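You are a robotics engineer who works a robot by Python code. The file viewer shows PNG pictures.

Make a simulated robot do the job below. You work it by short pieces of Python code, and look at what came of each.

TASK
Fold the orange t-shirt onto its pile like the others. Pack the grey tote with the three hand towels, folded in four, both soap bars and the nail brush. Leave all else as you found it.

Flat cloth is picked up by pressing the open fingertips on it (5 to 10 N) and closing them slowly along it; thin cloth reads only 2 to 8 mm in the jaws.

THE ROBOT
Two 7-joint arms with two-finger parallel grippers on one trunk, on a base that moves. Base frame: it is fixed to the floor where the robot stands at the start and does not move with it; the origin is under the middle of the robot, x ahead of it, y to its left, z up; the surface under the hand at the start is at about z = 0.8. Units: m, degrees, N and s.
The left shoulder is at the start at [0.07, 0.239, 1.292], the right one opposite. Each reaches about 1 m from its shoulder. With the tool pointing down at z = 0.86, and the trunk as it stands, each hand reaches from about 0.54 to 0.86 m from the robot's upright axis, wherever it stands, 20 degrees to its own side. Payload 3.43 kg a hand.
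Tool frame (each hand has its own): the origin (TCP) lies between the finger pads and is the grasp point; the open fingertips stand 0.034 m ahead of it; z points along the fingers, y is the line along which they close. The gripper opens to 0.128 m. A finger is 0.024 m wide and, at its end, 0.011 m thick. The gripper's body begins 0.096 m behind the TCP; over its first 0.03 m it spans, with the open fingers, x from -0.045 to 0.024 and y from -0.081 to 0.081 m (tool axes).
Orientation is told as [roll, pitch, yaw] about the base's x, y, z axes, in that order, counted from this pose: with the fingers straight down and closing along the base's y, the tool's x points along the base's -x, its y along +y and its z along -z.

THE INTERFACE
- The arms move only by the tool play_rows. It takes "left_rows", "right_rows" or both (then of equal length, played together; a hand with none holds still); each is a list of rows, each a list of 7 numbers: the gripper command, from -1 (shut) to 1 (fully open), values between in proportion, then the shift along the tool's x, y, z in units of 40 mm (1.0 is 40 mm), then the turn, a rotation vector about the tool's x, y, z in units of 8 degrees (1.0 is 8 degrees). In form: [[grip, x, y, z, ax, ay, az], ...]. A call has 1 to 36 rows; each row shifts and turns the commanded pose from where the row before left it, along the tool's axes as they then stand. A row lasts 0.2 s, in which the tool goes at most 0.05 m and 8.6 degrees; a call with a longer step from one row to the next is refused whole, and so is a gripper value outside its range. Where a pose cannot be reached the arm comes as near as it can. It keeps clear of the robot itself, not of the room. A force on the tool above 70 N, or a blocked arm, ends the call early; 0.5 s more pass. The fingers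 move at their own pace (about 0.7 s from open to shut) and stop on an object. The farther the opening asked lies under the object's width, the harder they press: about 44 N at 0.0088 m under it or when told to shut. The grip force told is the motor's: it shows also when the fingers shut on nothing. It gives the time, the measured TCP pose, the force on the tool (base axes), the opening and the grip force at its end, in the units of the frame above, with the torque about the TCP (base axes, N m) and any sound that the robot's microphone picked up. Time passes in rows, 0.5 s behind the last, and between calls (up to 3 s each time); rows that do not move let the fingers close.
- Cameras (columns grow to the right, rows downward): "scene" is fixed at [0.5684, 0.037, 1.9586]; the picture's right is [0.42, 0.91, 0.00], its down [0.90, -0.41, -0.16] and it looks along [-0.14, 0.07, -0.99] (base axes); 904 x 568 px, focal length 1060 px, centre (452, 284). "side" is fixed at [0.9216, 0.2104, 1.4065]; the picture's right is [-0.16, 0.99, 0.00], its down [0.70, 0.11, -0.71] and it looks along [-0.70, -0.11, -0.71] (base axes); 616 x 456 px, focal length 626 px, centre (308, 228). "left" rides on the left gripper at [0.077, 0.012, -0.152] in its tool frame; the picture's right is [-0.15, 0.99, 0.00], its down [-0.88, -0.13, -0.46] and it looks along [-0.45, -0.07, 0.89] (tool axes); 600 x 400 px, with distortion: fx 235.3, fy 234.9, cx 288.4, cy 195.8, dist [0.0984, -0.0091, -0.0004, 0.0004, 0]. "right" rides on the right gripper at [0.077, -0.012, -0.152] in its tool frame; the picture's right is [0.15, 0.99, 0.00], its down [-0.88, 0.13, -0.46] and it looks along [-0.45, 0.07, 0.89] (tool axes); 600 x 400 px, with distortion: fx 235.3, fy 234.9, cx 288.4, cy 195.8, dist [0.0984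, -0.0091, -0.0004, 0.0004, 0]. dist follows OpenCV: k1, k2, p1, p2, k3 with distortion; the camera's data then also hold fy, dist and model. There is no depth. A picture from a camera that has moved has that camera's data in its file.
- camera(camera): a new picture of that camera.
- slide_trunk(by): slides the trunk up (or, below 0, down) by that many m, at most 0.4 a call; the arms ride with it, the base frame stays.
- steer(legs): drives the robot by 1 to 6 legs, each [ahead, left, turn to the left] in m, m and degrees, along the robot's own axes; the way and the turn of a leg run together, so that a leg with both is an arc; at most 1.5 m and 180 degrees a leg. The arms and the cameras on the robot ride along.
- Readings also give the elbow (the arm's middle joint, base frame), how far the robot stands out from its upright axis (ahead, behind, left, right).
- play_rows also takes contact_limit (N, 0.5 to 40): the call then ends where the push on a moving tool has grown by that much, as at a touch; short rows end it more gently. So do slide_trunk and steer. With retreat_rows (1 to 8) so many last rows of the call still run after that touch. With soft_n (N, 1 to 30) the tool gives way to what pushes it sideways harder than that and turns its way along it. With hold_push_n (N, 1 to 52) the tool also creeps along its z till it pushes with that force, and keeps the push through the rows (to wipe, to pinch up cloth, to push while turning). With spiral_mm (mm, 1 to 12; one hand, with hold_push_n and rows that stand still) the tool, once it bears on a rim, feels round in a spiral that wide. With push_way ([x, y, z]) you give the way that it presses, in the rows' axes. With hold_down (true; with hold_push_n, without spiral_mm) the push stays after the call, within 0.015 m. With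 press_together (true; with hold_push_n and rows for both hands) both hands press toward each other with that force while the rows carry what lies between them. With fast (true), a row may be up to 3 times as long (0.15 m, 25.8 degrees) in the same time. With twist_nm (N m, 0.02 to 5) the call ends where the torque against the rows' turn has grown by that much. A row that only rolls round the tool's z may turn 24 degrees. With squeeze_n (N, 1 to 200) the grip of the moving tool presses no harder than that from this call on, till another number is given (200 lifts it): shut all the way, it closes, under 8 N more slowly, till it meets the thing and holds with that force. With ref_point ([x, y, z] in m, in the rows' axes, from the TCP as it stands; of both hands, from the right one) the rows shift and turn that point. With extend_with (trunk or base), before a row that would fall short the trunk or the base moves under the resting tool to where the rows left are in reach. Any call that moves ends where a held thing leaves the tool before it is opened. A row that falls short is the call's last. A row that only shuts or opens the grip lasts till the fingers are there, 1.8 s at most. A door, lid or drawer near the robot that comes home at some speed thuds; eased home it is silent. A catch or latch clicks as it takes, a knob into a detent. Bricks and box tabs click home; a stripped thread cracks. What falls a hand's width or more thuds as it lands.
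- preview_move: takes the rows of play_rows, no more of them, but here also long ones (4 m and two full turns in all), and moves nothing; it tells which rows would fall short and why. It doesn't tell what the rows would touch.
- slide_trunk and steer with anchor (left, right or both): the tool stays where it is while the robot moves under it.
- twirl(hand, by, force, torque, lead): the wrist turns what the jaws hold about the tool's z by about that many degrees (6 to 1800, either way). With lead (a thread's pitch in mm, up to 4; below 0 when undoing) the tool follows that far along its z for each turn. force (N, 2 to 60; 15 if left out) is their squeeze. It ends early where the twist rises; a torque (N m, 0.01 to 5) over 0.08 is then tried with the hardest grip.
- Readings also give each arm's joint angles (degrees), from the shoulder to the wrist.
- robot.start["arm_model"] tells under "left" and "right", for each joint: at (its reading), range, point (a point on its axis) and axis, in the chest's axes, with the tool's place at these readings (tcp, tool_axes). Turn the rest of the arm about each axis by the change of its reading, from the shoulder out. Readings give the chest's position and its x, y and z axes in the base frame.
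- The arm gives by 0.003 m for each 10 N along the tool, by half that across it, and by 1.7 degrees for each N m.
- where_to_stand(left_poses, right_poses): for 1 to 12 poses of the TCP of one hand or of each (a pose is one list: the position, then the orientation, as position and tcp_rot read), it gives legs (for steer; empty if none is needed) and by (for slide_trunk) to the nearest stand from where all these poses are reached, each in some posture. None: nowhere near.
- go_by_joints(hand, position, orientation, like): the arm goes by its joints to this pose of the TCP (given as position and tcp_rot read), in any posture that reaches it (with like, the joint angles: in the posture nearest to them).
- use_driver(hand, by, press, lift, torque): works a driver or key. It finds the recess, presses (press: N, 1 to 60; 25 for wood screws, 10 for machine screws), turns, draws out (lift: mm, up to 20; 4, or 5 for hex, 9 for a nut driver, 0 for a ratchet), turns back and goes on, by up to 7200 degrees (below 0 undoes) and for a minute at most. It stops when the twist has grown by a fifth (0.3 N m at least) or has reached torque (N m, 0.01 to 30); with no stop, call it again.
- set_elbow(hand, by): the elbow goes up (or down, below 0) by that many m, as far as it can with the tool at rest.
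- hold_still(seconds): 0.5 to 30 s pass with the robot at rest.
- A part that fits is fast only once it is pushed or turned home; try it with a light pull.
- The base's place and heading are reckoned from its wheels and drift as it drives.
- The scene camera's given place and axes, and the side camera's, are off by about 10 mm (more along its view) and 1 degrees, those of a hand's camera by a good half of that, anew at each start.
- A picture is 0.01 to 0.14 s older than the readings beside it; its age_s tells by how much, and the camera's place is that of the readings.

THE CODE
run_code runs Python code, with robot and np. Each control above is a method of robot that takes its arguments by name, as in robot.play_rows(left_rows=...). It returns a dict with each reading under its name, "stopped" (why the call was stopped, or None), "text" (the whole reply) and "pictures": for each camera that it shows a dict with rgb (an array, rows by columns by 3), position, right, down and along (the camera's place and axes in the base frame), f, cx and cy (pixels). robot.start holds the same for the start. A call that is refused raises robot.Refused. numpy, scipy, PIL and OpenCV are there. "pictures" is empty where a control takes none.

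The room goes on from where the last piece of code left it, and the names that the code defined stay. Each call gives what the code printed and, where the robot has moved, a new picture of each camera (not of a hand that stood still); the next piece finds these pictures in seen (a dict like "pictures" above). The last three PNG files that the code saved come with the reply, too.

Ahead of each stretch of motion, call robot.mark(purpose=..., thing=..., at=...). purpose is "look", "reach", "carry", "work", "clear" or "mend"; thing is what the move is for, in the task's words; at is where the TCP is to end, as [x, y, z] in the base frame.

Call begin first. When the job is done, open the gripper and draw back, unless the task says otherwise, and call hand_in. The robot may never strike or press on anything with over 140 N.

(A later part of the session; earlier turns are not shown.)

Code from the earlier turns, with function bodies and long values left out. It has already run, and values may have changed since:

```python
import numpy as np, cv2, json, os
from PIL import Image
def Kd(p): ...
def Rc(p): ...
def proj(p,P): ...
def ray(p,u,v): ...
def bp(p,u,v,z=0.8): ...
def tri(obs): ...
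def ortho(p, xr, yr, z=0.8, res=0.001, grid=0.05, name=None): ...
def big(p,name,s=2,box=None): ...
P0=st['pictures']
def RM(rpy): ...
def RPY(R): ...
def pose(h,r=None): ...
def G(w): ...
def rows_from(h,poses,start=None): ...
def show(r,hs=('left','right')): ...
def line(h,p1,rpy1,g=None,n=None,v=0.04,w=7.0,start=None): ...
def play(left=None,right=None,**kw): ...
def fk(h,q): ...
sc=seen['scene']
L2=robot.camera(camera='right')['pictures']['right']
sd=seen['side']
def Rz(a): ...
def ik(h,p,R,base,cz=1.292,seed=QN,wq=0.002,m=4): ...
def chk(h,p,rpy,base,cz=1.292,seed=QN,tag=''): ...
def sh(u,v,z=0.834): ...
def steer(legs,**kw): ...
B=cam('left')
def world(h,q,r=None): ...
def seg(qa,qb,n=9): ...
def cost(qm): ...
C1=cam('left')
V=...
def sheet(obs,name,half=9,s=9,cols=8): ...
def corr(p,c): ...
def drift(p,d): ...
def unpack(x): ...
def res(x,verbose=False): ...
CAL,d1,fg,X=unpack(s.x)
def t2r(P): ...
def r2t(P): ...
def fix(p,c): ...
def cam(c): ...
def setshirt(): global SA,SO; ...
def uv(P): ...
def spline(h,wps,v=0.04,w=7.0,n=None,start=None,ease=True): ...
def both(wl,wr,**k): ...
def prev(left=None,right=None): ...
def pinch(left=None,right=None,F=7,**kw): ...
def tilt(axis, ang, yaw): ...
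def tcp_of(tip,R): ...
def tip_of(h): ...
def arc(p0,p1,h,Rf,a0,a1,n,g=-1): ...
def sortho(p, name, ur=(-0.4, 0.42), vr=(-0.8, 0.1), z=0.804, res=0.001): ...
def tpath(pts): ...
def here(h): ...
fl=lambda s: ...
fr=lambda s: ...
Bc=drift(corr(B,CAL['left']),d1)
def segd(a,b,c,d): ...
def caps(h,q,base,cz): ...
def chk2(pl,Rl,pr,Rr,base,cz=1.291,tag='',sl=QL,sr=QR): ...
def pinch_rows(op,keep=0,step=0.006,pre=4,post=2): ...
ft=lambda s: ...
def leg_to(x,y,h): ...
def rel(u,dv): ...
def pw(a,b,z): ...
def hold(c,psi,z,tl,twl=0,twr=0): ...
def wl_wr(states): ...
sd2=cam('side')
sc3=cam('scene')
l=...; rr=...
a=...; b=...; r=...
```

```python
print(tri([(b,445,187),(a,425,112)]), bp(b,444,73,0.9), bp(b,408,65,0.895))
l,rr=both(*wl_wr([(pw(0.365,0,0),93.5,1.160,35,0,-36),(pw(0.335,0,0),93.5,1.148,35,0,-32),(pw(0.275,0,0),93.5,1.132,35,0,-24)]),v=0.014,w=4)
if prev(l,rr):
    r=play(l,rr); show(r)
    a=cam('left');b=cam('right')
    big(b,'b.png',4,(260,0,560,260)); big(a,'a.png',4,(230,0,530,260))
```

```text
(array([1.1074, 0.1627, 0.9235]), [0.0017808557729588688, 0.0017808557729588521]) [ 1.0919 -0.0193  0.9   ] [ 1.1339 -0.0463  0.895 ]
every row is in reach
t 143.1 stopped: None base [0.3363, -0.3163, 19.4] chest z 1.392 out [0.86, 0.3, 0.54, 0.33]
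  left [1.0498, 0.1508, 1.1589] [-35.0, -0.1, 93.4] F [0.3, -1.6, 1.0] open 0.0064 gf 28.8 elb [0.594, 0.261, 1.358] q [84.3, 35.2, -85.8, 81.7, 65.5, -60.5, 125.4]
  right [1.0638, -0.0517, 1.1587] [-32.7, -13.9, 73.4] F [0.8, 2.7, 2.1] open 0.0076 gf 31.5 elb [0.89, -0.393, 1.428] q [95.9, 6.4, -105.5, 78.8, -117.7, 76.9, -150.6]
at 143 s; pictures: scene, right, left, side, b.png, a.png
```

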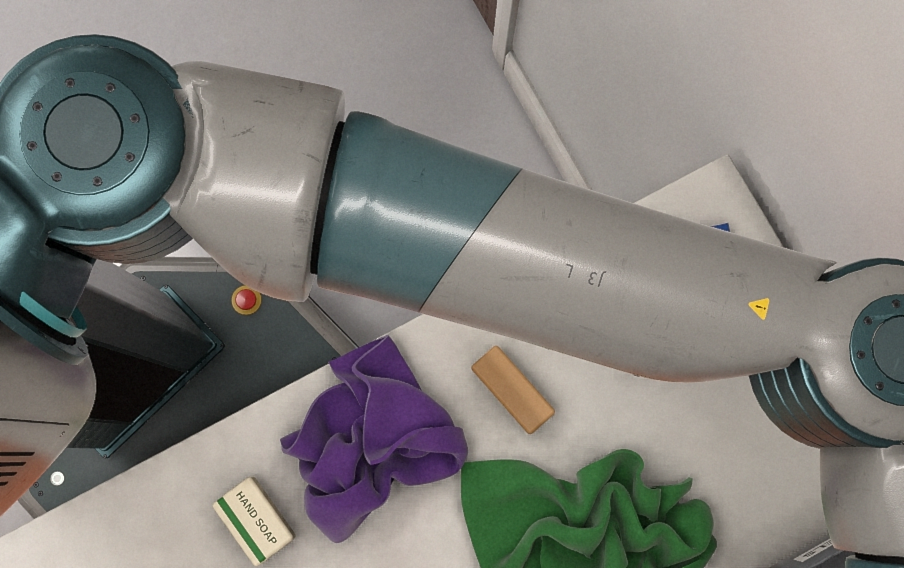

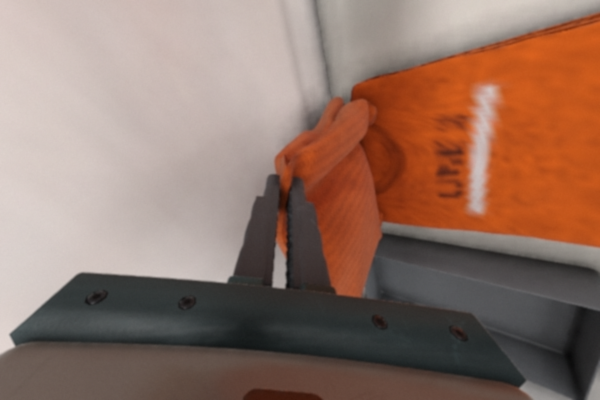

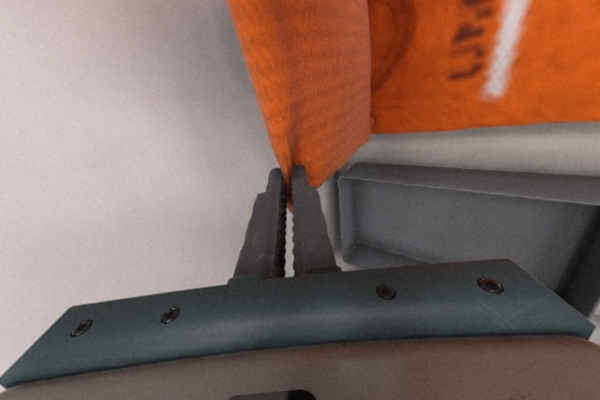

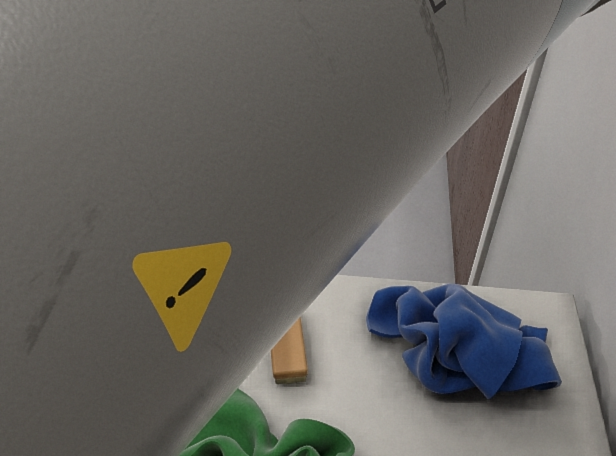

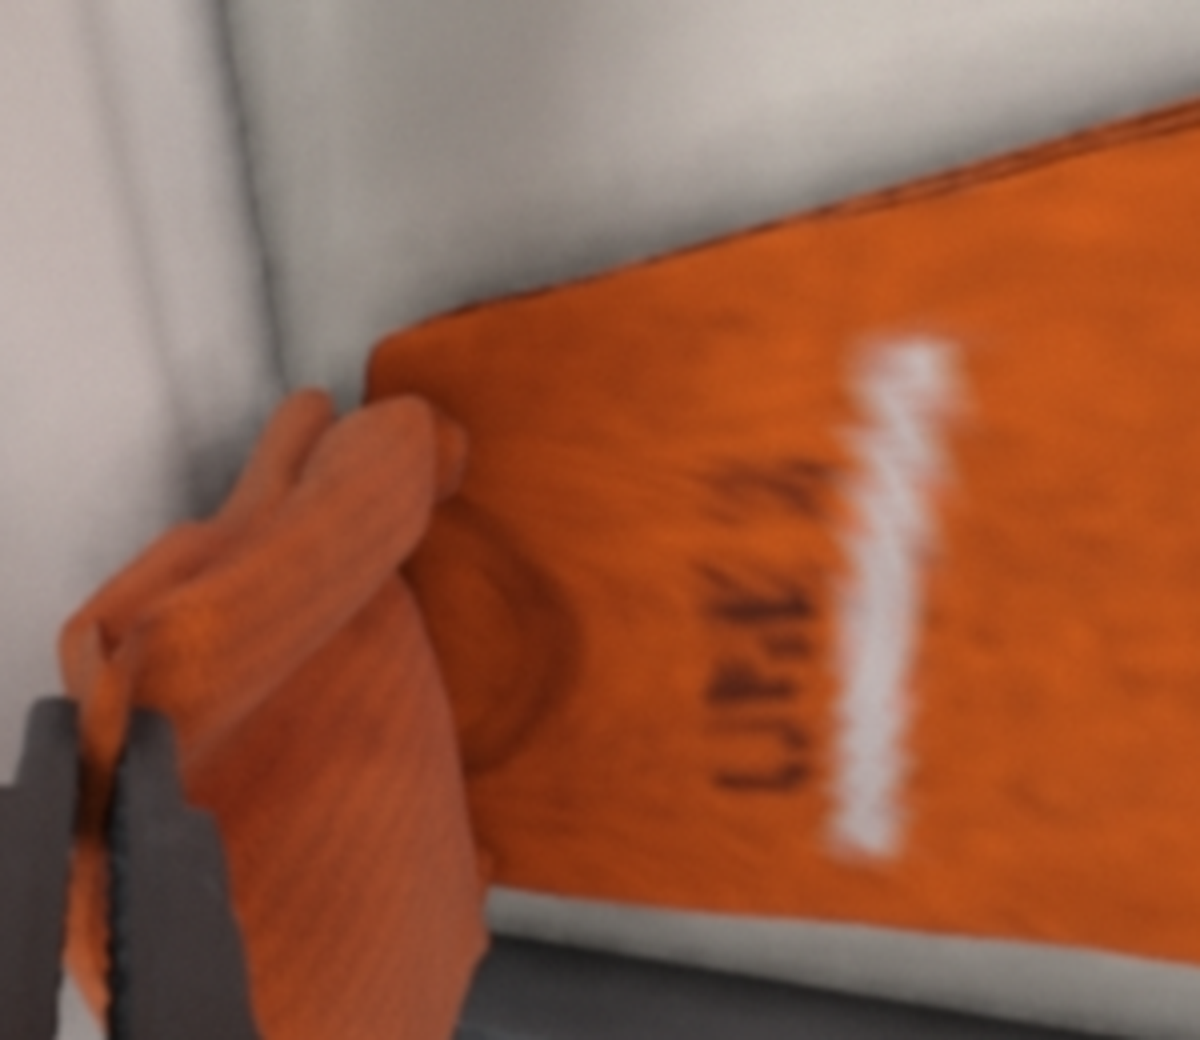

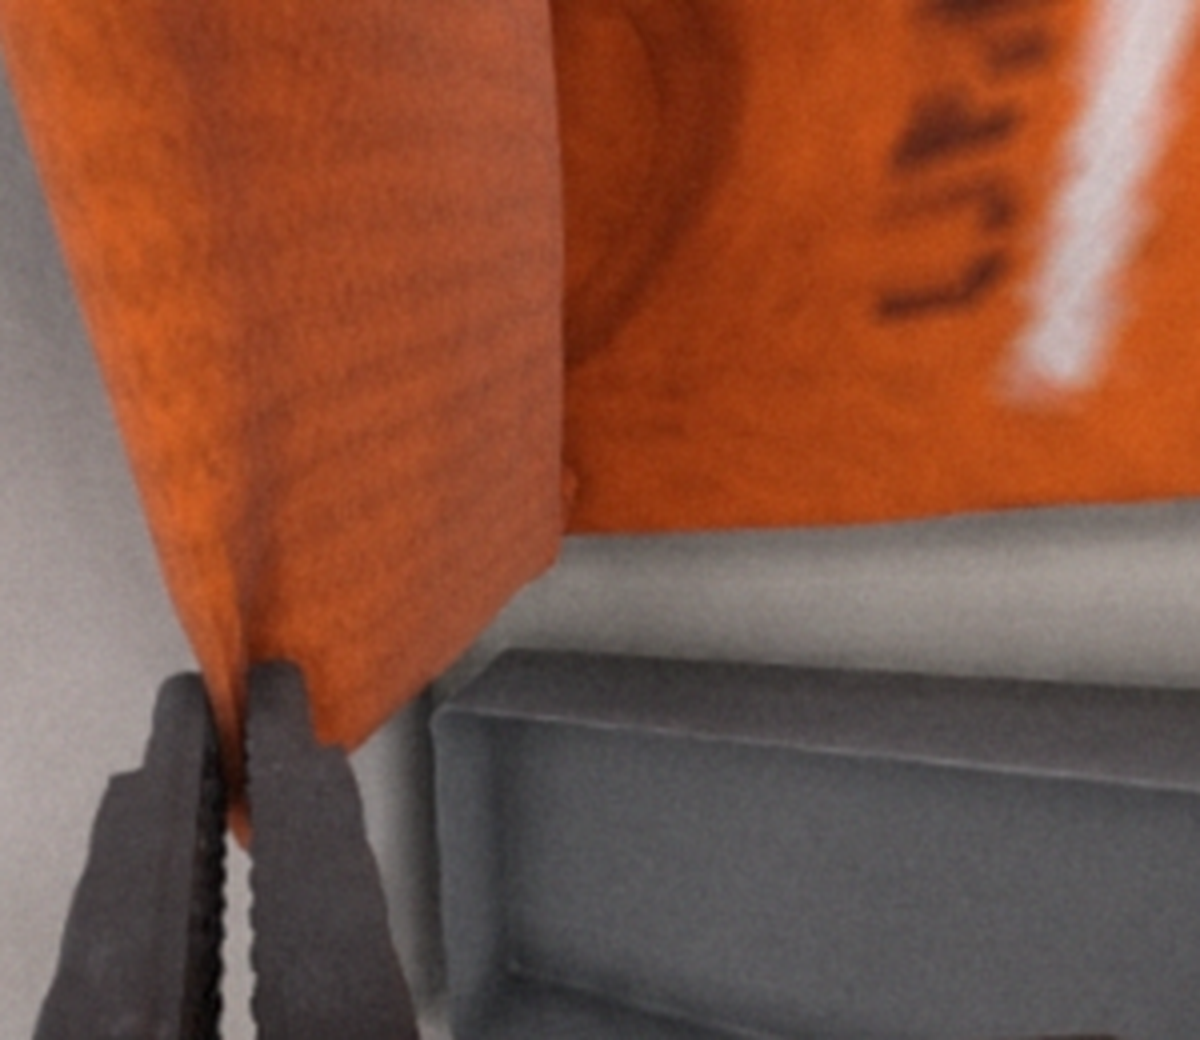

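```python
HW=0.1008
l,rr=both(*wl_wr([(pw(0.20,0,0),93.5,1.080,35,0,-12),(pw(0.105,0,0),93.5,0.985,35,0,0),(pw(0.04,0,0),93.5,0.895,35,0,0)]),v=0.022,w=4)
if prev(l,rr):
    r=play(l,rr); show(r)
    a=cam('left');b=cam('right')
    ortho(b,(0.7,1.25),(-0.25,0.3),z=0.865,res=0.0007,name='b.png'); ortho(a,(0.7,1.25),(-0.25,0.3),z=0.865,res=0.0007,name='a.png');
```

```text
every row is in reach
t 148.2 stopped: None base [0.3363, -0.3163, 19.4] chest z 1.3928 out [0.64, 0.3, 0.64, 0.3]
  left [0.817, 0.1369, 0.9226] [-35.0, -0.2, 93.4] F [-0.1, -1.1, 1.8] open 0.0064 gf 28.5 elb [0.43, 0.318, 1.242] q [57.1, 54.3, -91.9, 111.5, 27.4, -50.6, 153.0]
  right [0.83, -0.0663, 0.9221] [-35.3, 0.2, 93.4] F [0.8, 2.1, 3.2] open 0.0076 gf 31.1 elb [0.847, -0.321, 1.291] q [78.5, -5.2, -123.0, 96.4, -135.3, 83.8, -135.5]
at 148 s; pictures: scene, right, left, side, b.png, a.png
```

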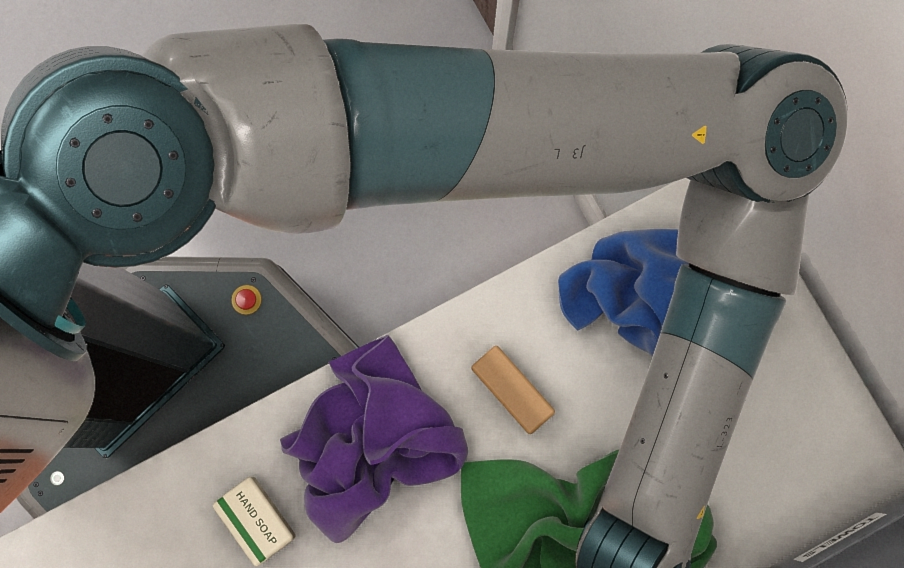

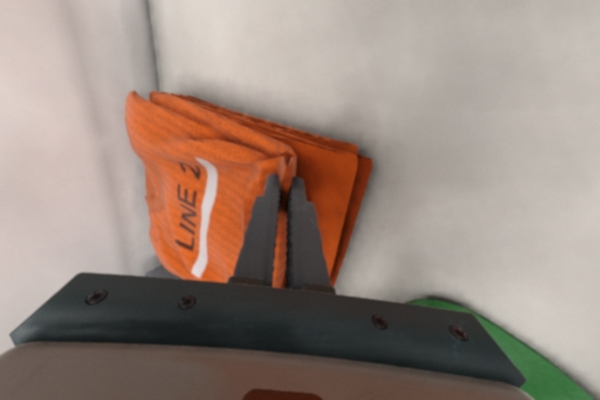

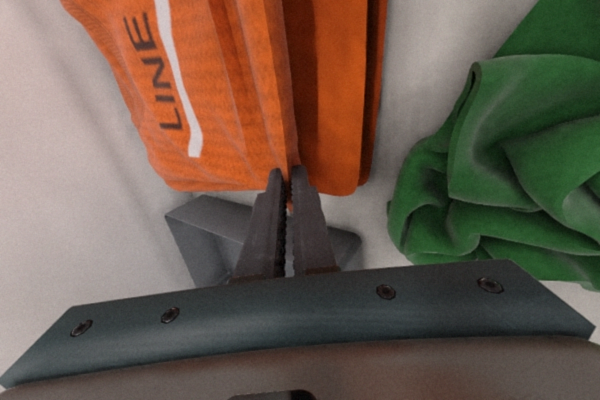

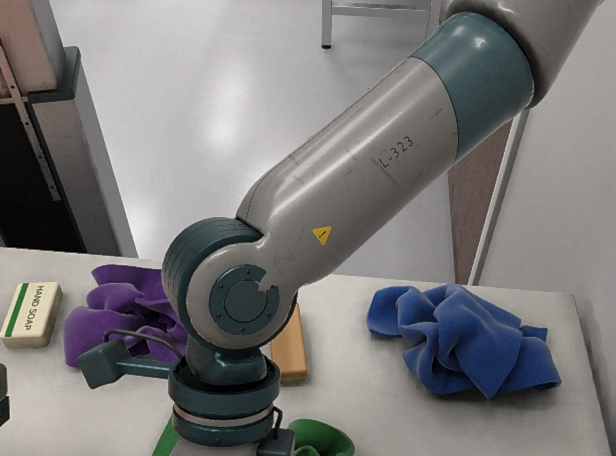

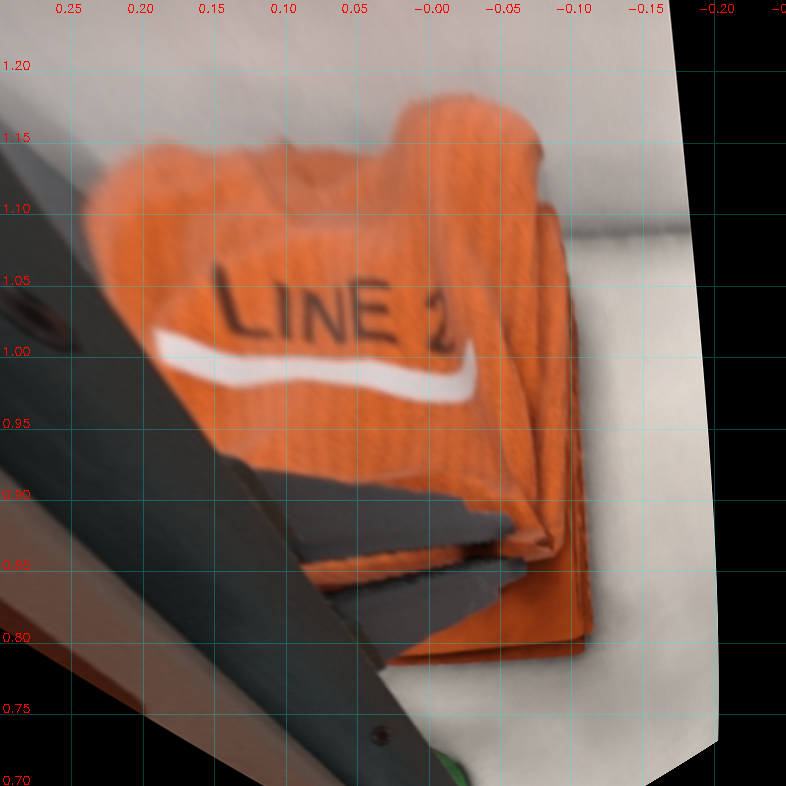

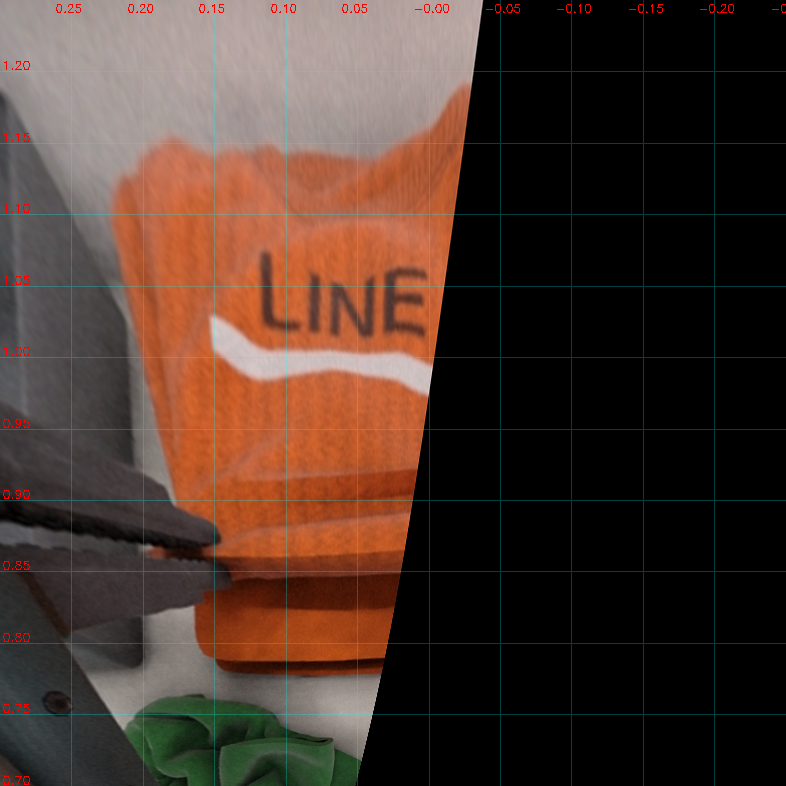

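```python
big(b,'b.png',6,(110,70,330,290)); big(a,'a.png',5,(40,0,320,220))
```

```text
at 148 s; pictures: b.png, a.png
```

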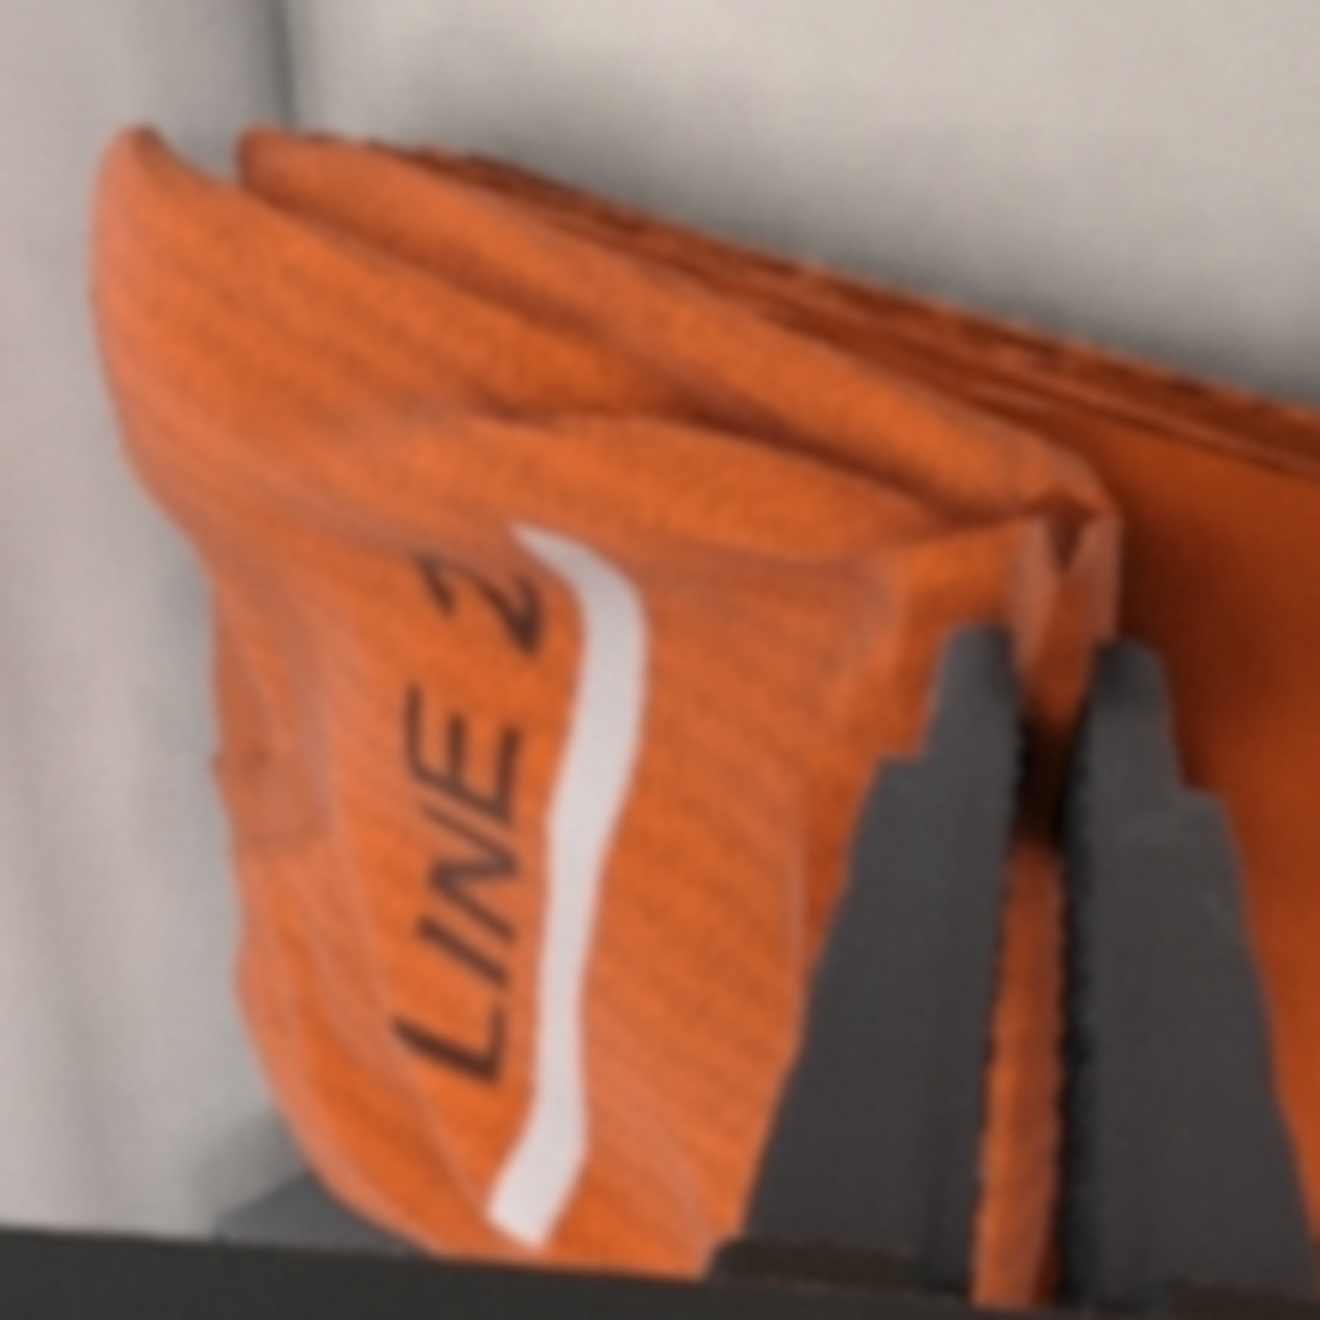

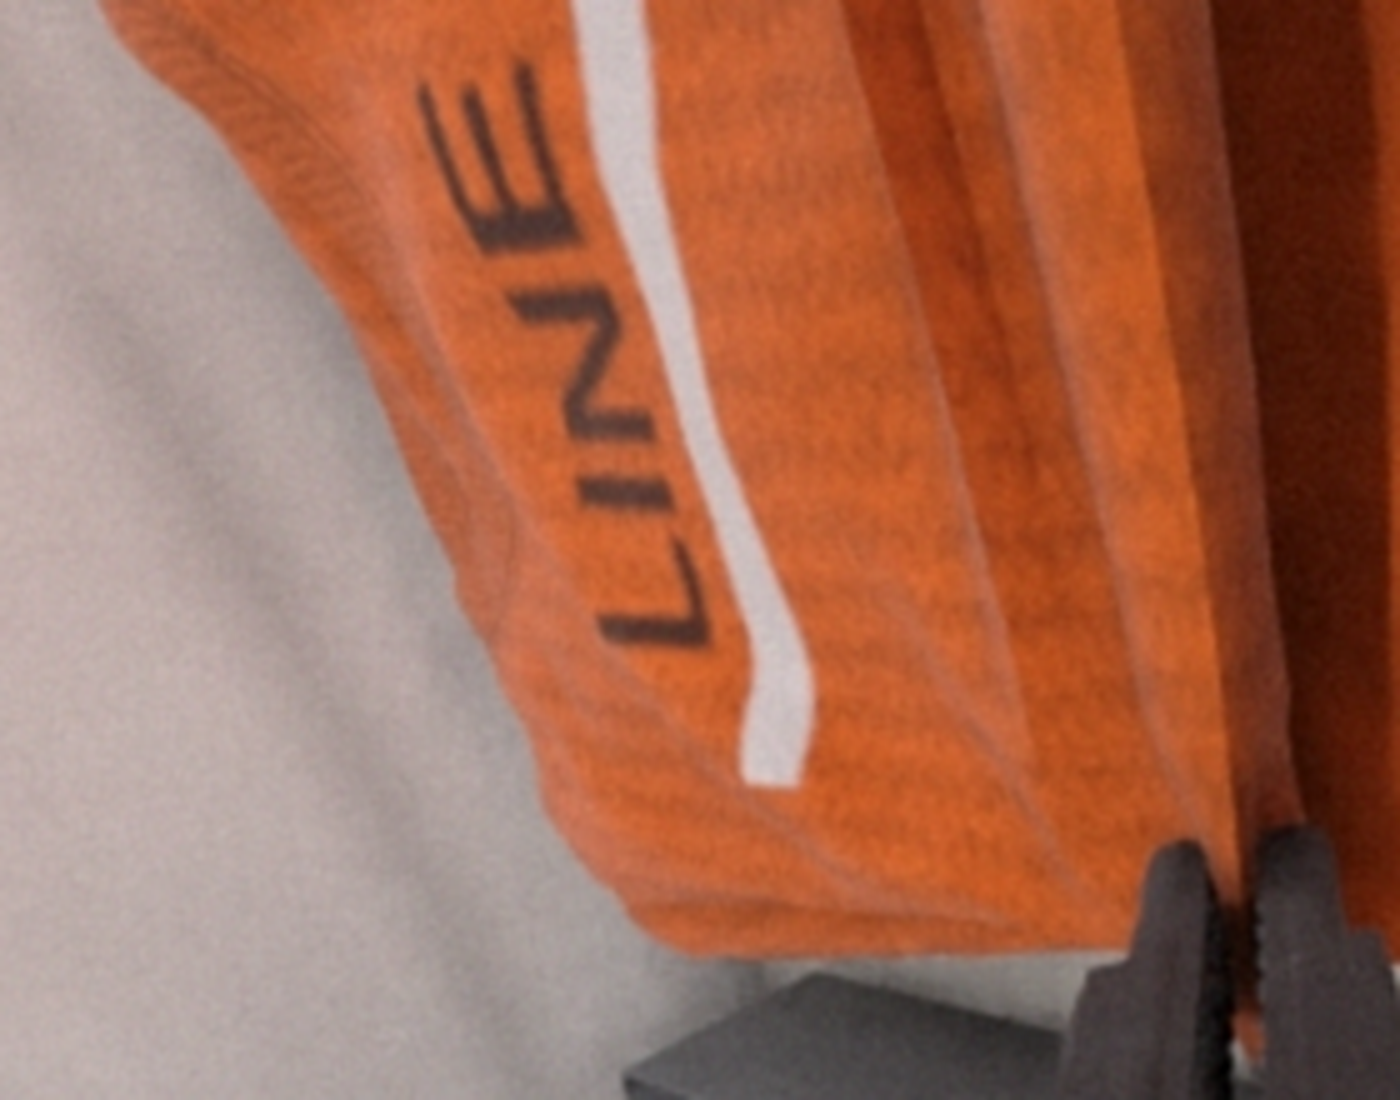

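```python
for n,o in dict(Ltop=[(b,175.5,241),(a,160.5,126.5)],stripeL=[(b,196,274),(a,194,156)],Etop=[(b,178,184.5),(a,124.5,17)],collarL=[(b,146,197),(a,131,116)]).items(): print(n,tri(o))
for z in (0.855,0.865,0.88,0.895): print(z,'shoulder',bp(b,133,91,z),'belly end',bp(b,151,93,z),'hump',bp(b,125,118,z))
print(b['position'],a['position'])
```

```text
Ltop (array([1.0219, 0.107 , 0.8903]), [7.530775634149184e-05, 7.530775634114727e-05])
stripeL (array([0.9695, 0.1357, 0.8924]), [0.00048806784941140326, 0.0004880678494114056])
Etop (array([1.0178, 0.0083, 0.8859]), [0.0006534160957652439, 0.000653416095765421])
collarL (array([1.1616, 0.1077, 0.858 ]), [0.000439121615103291, 0.00043912161510338327])
0.855 shoulder [ 1.1681 -0.0744  0.855 ] belly end [ 1.1207 -0.0831  0.855 ] hump [ 1.2051 -0.0242  0.855 ]
0.865 shoulder [ 1.1472 -0.0787  0.865 ] belly end [ 1.1022 -0.087   0.865 ] hump [ 1.1823 -0.031   0.865 ]
0.88 shoulder [ 1.1159 -0.0851  0.88  ] belly end [ 1.0744 -0.0927  0.88  ] hump [ 1.1482 -0.0412  0.88  ]
0.895 shoulder [ 1.0845 -0.0915  0.895 ] belly end [ 1.0466 -0.0985  0.895 ] hump [ 1.114  -0.0514  0.895 ]
[ 0.7524 -0.1594  1.0538] [0.7262 0.0541 1.0387]
at 148 s; pictures: none, as the robot has not moved
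```

```python
l,rr=both(*wl_wr([(pw(0.026,0,0),93.5,0.879,41,0,0)]),v=0.01,w=3)
e=Rz(93.5)@np.array([1.,0,0]); Rk=tilt(e,-41,93.5)
def away(y,R2,top): return [(pw(0.026,y,0.879),Rk,0,0),(pw(0.025,y,0.880),Rk,0.022,2),(pw(-0.012,y,0.893),Rk,0.024,3),(top,R2,0.05,7)]
l2=tpath(away(HW,tilt(e,-12,70),pw(0.05,0.10,1.06))); r2=tpath(away(-HW,tilt(e,-15,60),pw(-0.03,-0.20,1.03)))
if prev(l+l2,rr+r2):
    r=play(l,rr)
    robot.mark(purpose='clear',thing='orange t-shirt',at=l2[-1][0].tolist())
    r=play(l2,r2); show(r)
    a=cam('left');b=cam('right')
    ortho(b,(0.7,1.25),(-0.25,0.3),z=0.87,res=0.0007,name='b.png'); ortho(a,(0.7,1.25),(-0.25,0.3),z=0.87,res=0.0007,name='a.png');
```

```text
every row is in reach
t 153.0 stopped: None base [0.3363, -0.3163, 19.4] chest z 1.3927 out [0.67, 0.3, 0.62, 0.39]
  left [0.8392, 0.1359, 1.0935] [-11.2, -4.7, 70.6] F [-0.5, -1.1, 1.0] open 0.0505 gf 0.1 elb [0.503, 0.317, 1.341] q [79.8, 49.1, -86.1, 107.8, 74.0, -79.3, 110.1]
  right [0.7754, -0.168, 1.0627] [-12.5, -8.0, 61.1] F [-0.4, 0.8, 0.8] open 0.0503 gf 0.0 elb [0.9, -0.452, 1.329] q [82.0, 14.5, -99.2, 123.6, -114.8, 94.0, -110.3]
at 153 s; pictures: scene, right, left, side, b.png, a.png
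```

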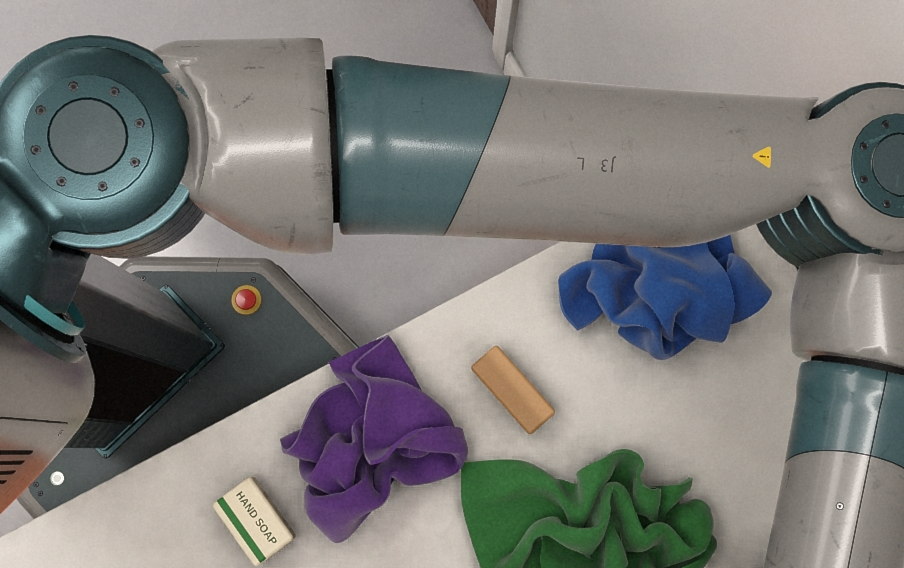

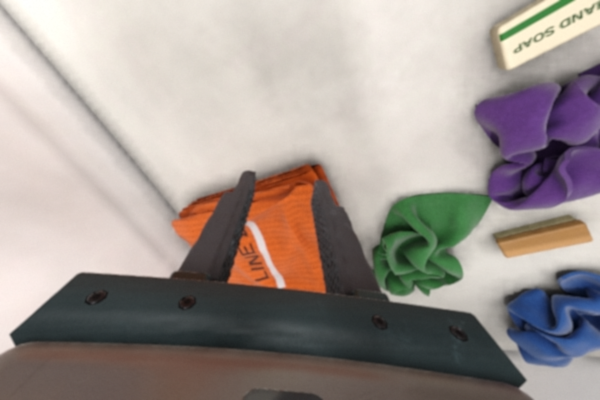

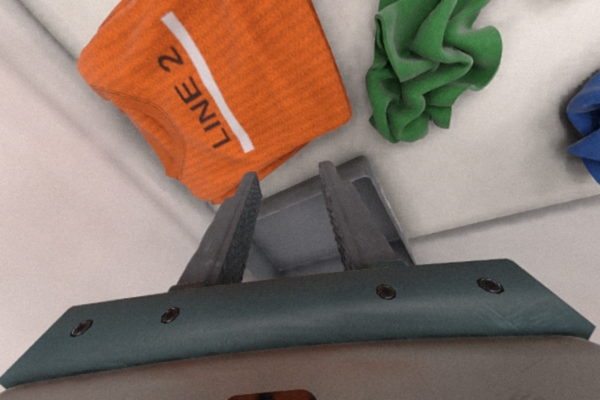

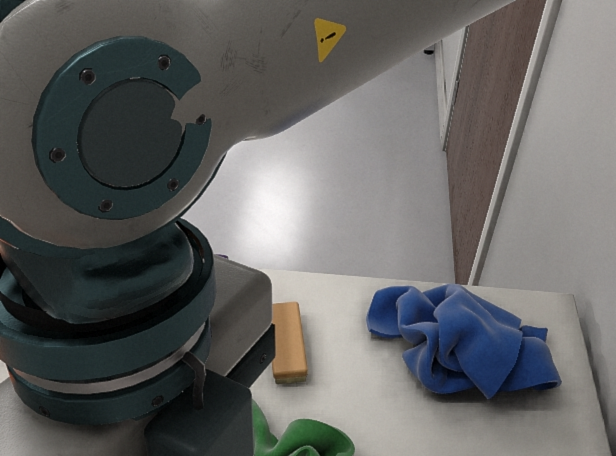

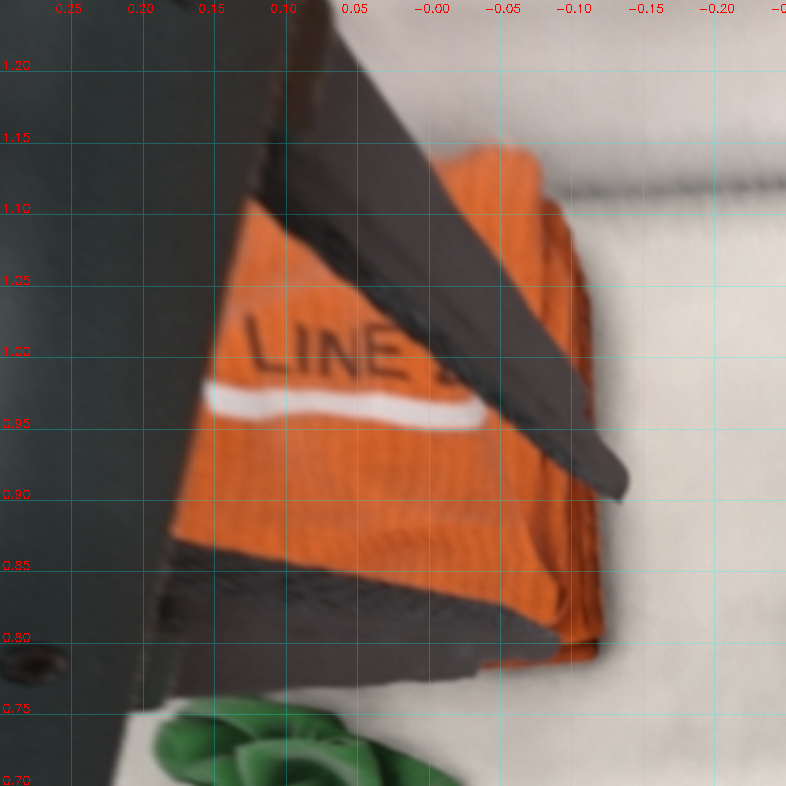

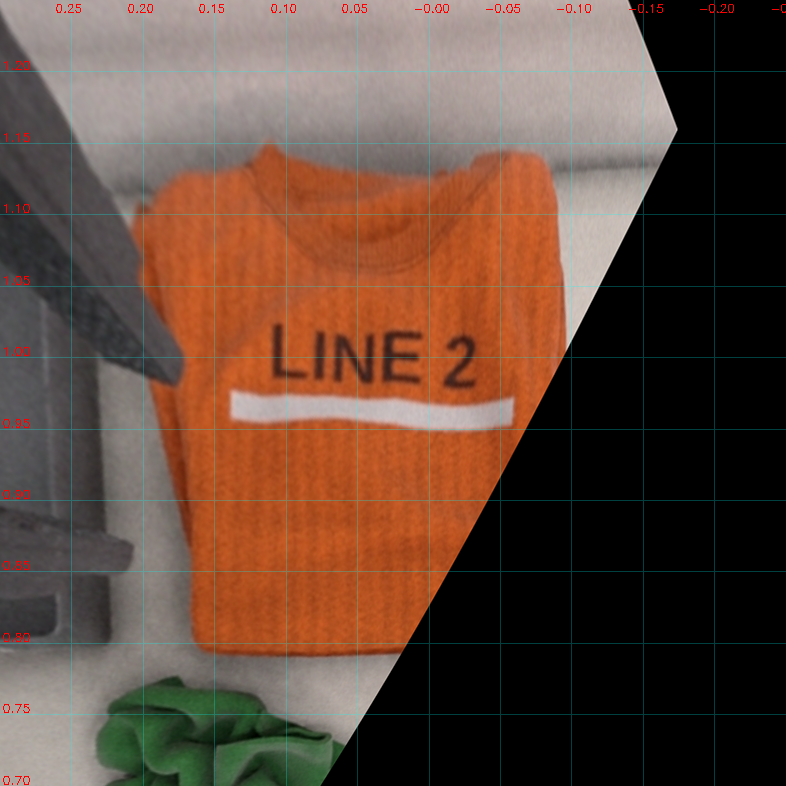

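```python
SC0=V['sc2'][0]; 
def pair(items,name,s):
    ims=[Image.fromarray(np.clip(255*(p['rgb']/255.)**0.7,0,255).astype(np.uint8)).crop(bx) for p,bx in items]
    ims=[im.resize((int(im.width*s),int(im.height*s)),Image.LANCZOS) for im in ims]
    W=sum(i.width for i in ims);H=max(i.height for i in ims); o=Image.new('RGB',(W,H)); x=0
    for i in ims: o.paste(i,(x,0)); x+=i.width
    o.save(name)
pair([(sc,(270,325,480,555)),(sd,(50,240,240,390))],'a.png',4.5)
pair([(SC0,(550,210,780,370)),(sd,(360,275,570,410))],'b.png',4.5)
pair([(sc,(450,440,730,568)),(B,(370,50,600,215))],'c.png',4)
```

```text
at 153 s; pictures: a.png, b.png
```

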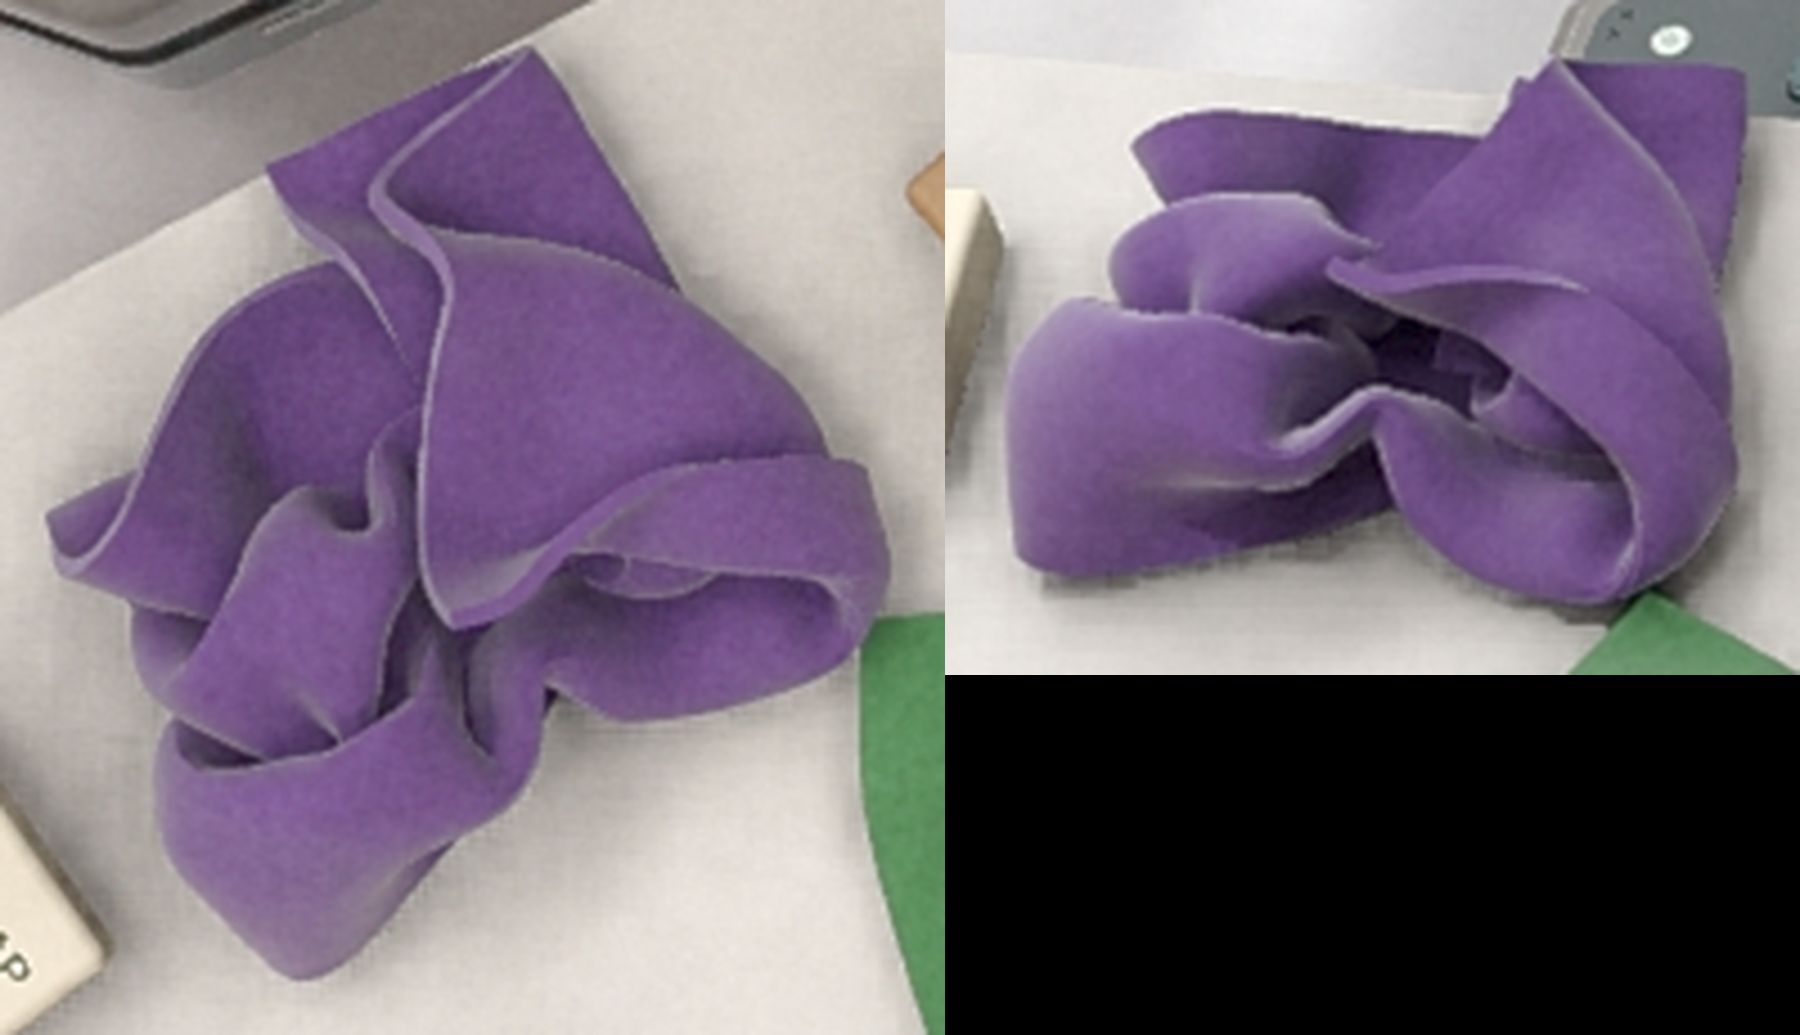

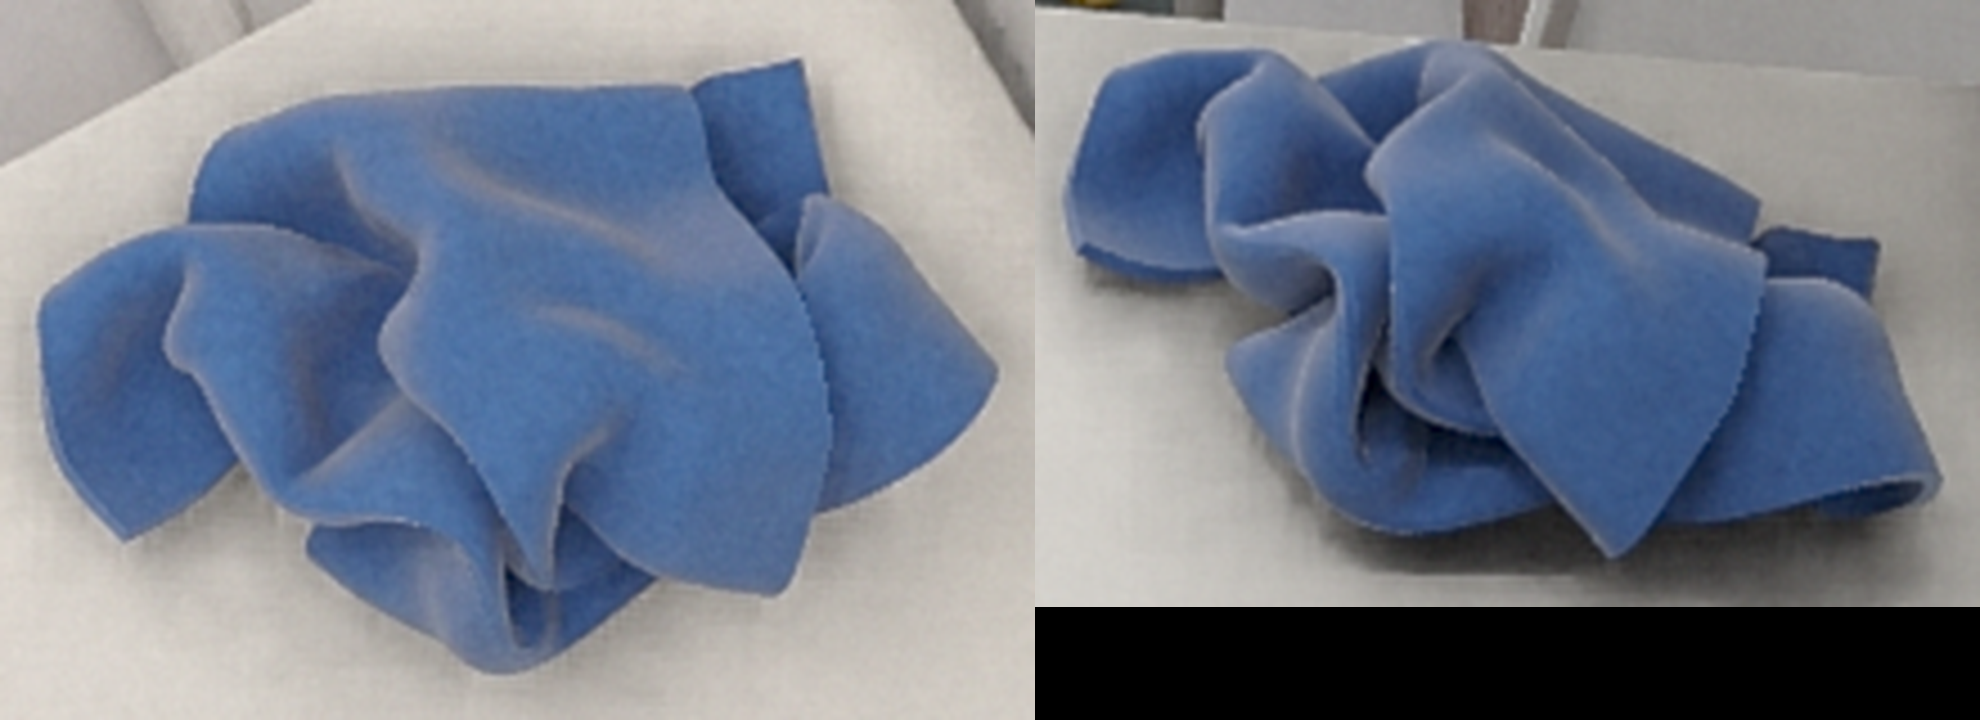

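View /workdir/runs/start0/c.png

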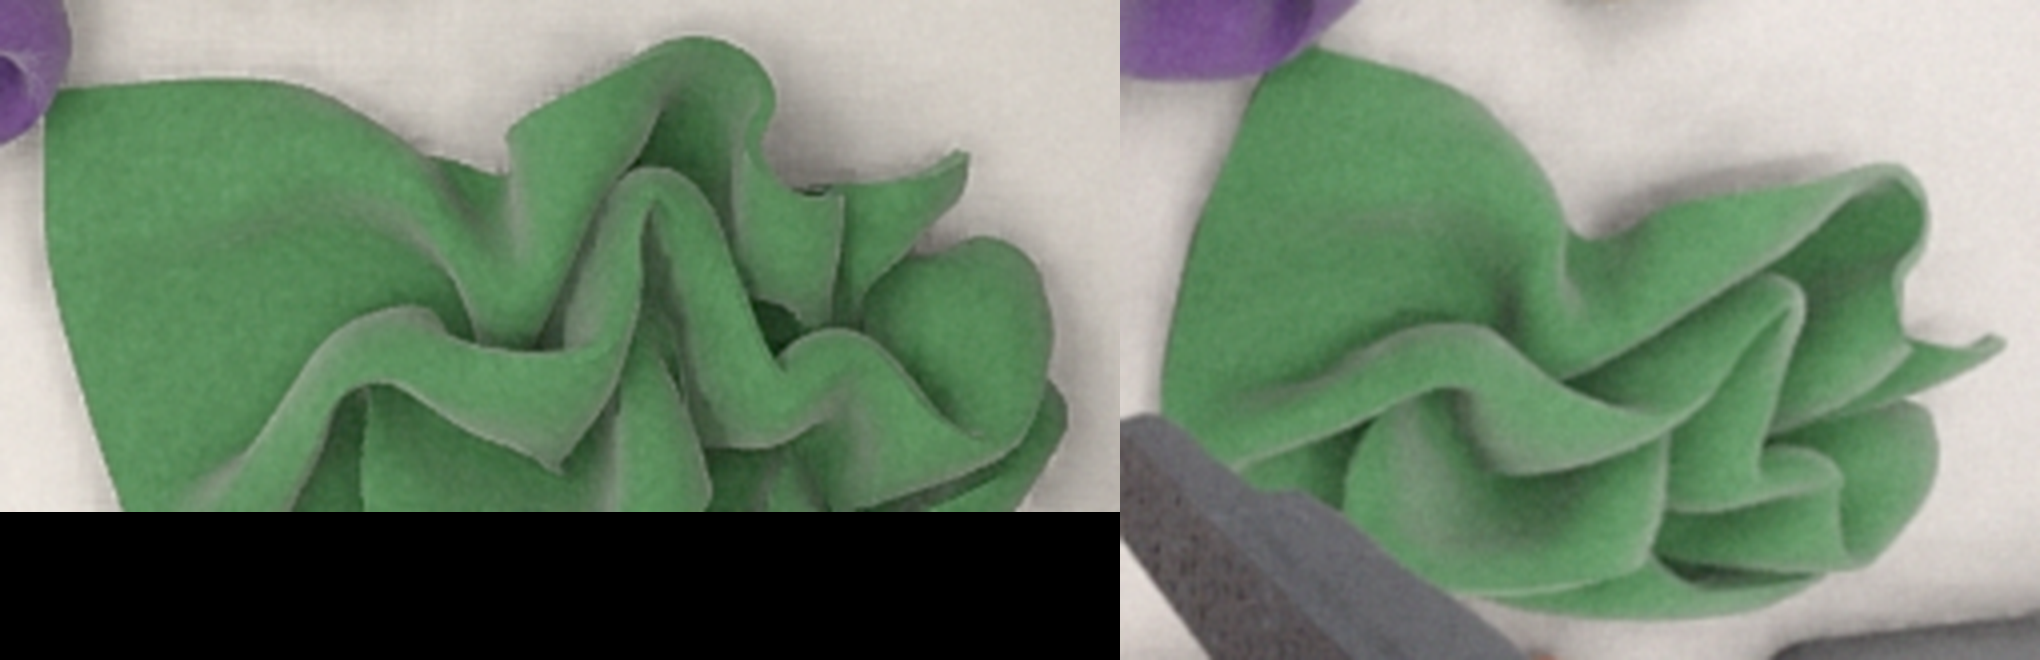

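```python
SCt=corr(sc,CAL['scene']); SC2t=corr(SC0,CAL['scene']); SDt=corr(sd,CAL['side'])
R0t=corr(P0['right'],CAL['right']); L0t=corr(P0['left'],CAL['left']); L2t=corr(L2,CAL['right']); C1t=drift(corr(C1,CAL['left']),d1)
def epi(pa,qa,pb,name,box,s=6,zs=(0.80,0.93),gamma=0.7):
    im=np.clip(255*(pb['rgb']/255.)**gamma,0,255).astype(np.uint8)[box[1]:box[3],box[0]:box[2]]
    im=cv2.resize(im,None,fx=s,fy=s,interpolation=cv2.INTER_CUBIC)
    for k,q in enumerate(qa):
        for z in np.arange(zs[0],zs[1],0.01):
            u,w=proj(pb,bp(pa,*q,z))[0]; c=(int((u-box[0]+.5)*s),int((w-box[1]+.5)*s))
            cv2.circle(im,c,2,(255,255,0),-1)
            if round(z*100)%2==0: cv2.putText(im,f'{k}:{round(z*100)}',(c[0]+4,c[1]),0,0.35,(255,255,255),1)
    Image.fromarray(im).save(name)
epi(SCt,[(371,464),(364,435),(368,390),(353.5,368),(388,336),(388,453),(403,441)],SDt,'a.png',(60,235,240,385),s=7)
epi(SCt,[(371,464),(364,435),(368,390),(353.5,368),(388,336),(388,453),(403,441)],R0t,'b.png',(240,55,380,195),s=8)
print('P_top',tri([(SCt,371,464),(SDt,135,298)]))
print('b3',tri([(SC2t,722,342),(SDt,489,398.5)]), 'g2',tri([(SCt,691,478),(Bc,590,135)]))
```

```text
P_top (array([ 0.5353, -0.044 ,  0.8723]), [0.000549012213322508, 0.0005490122133223941])
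b3 (array([0.5774, 0.3404, 0.8382]), [0.0009256329051936888, 0.000925632905193597]) g2 (array([0.6901, 0.2498, 0.8238]), [0.0006101920911561009, 0.000610192091155965])
at 153 s; pictures: a.png, b.png
```

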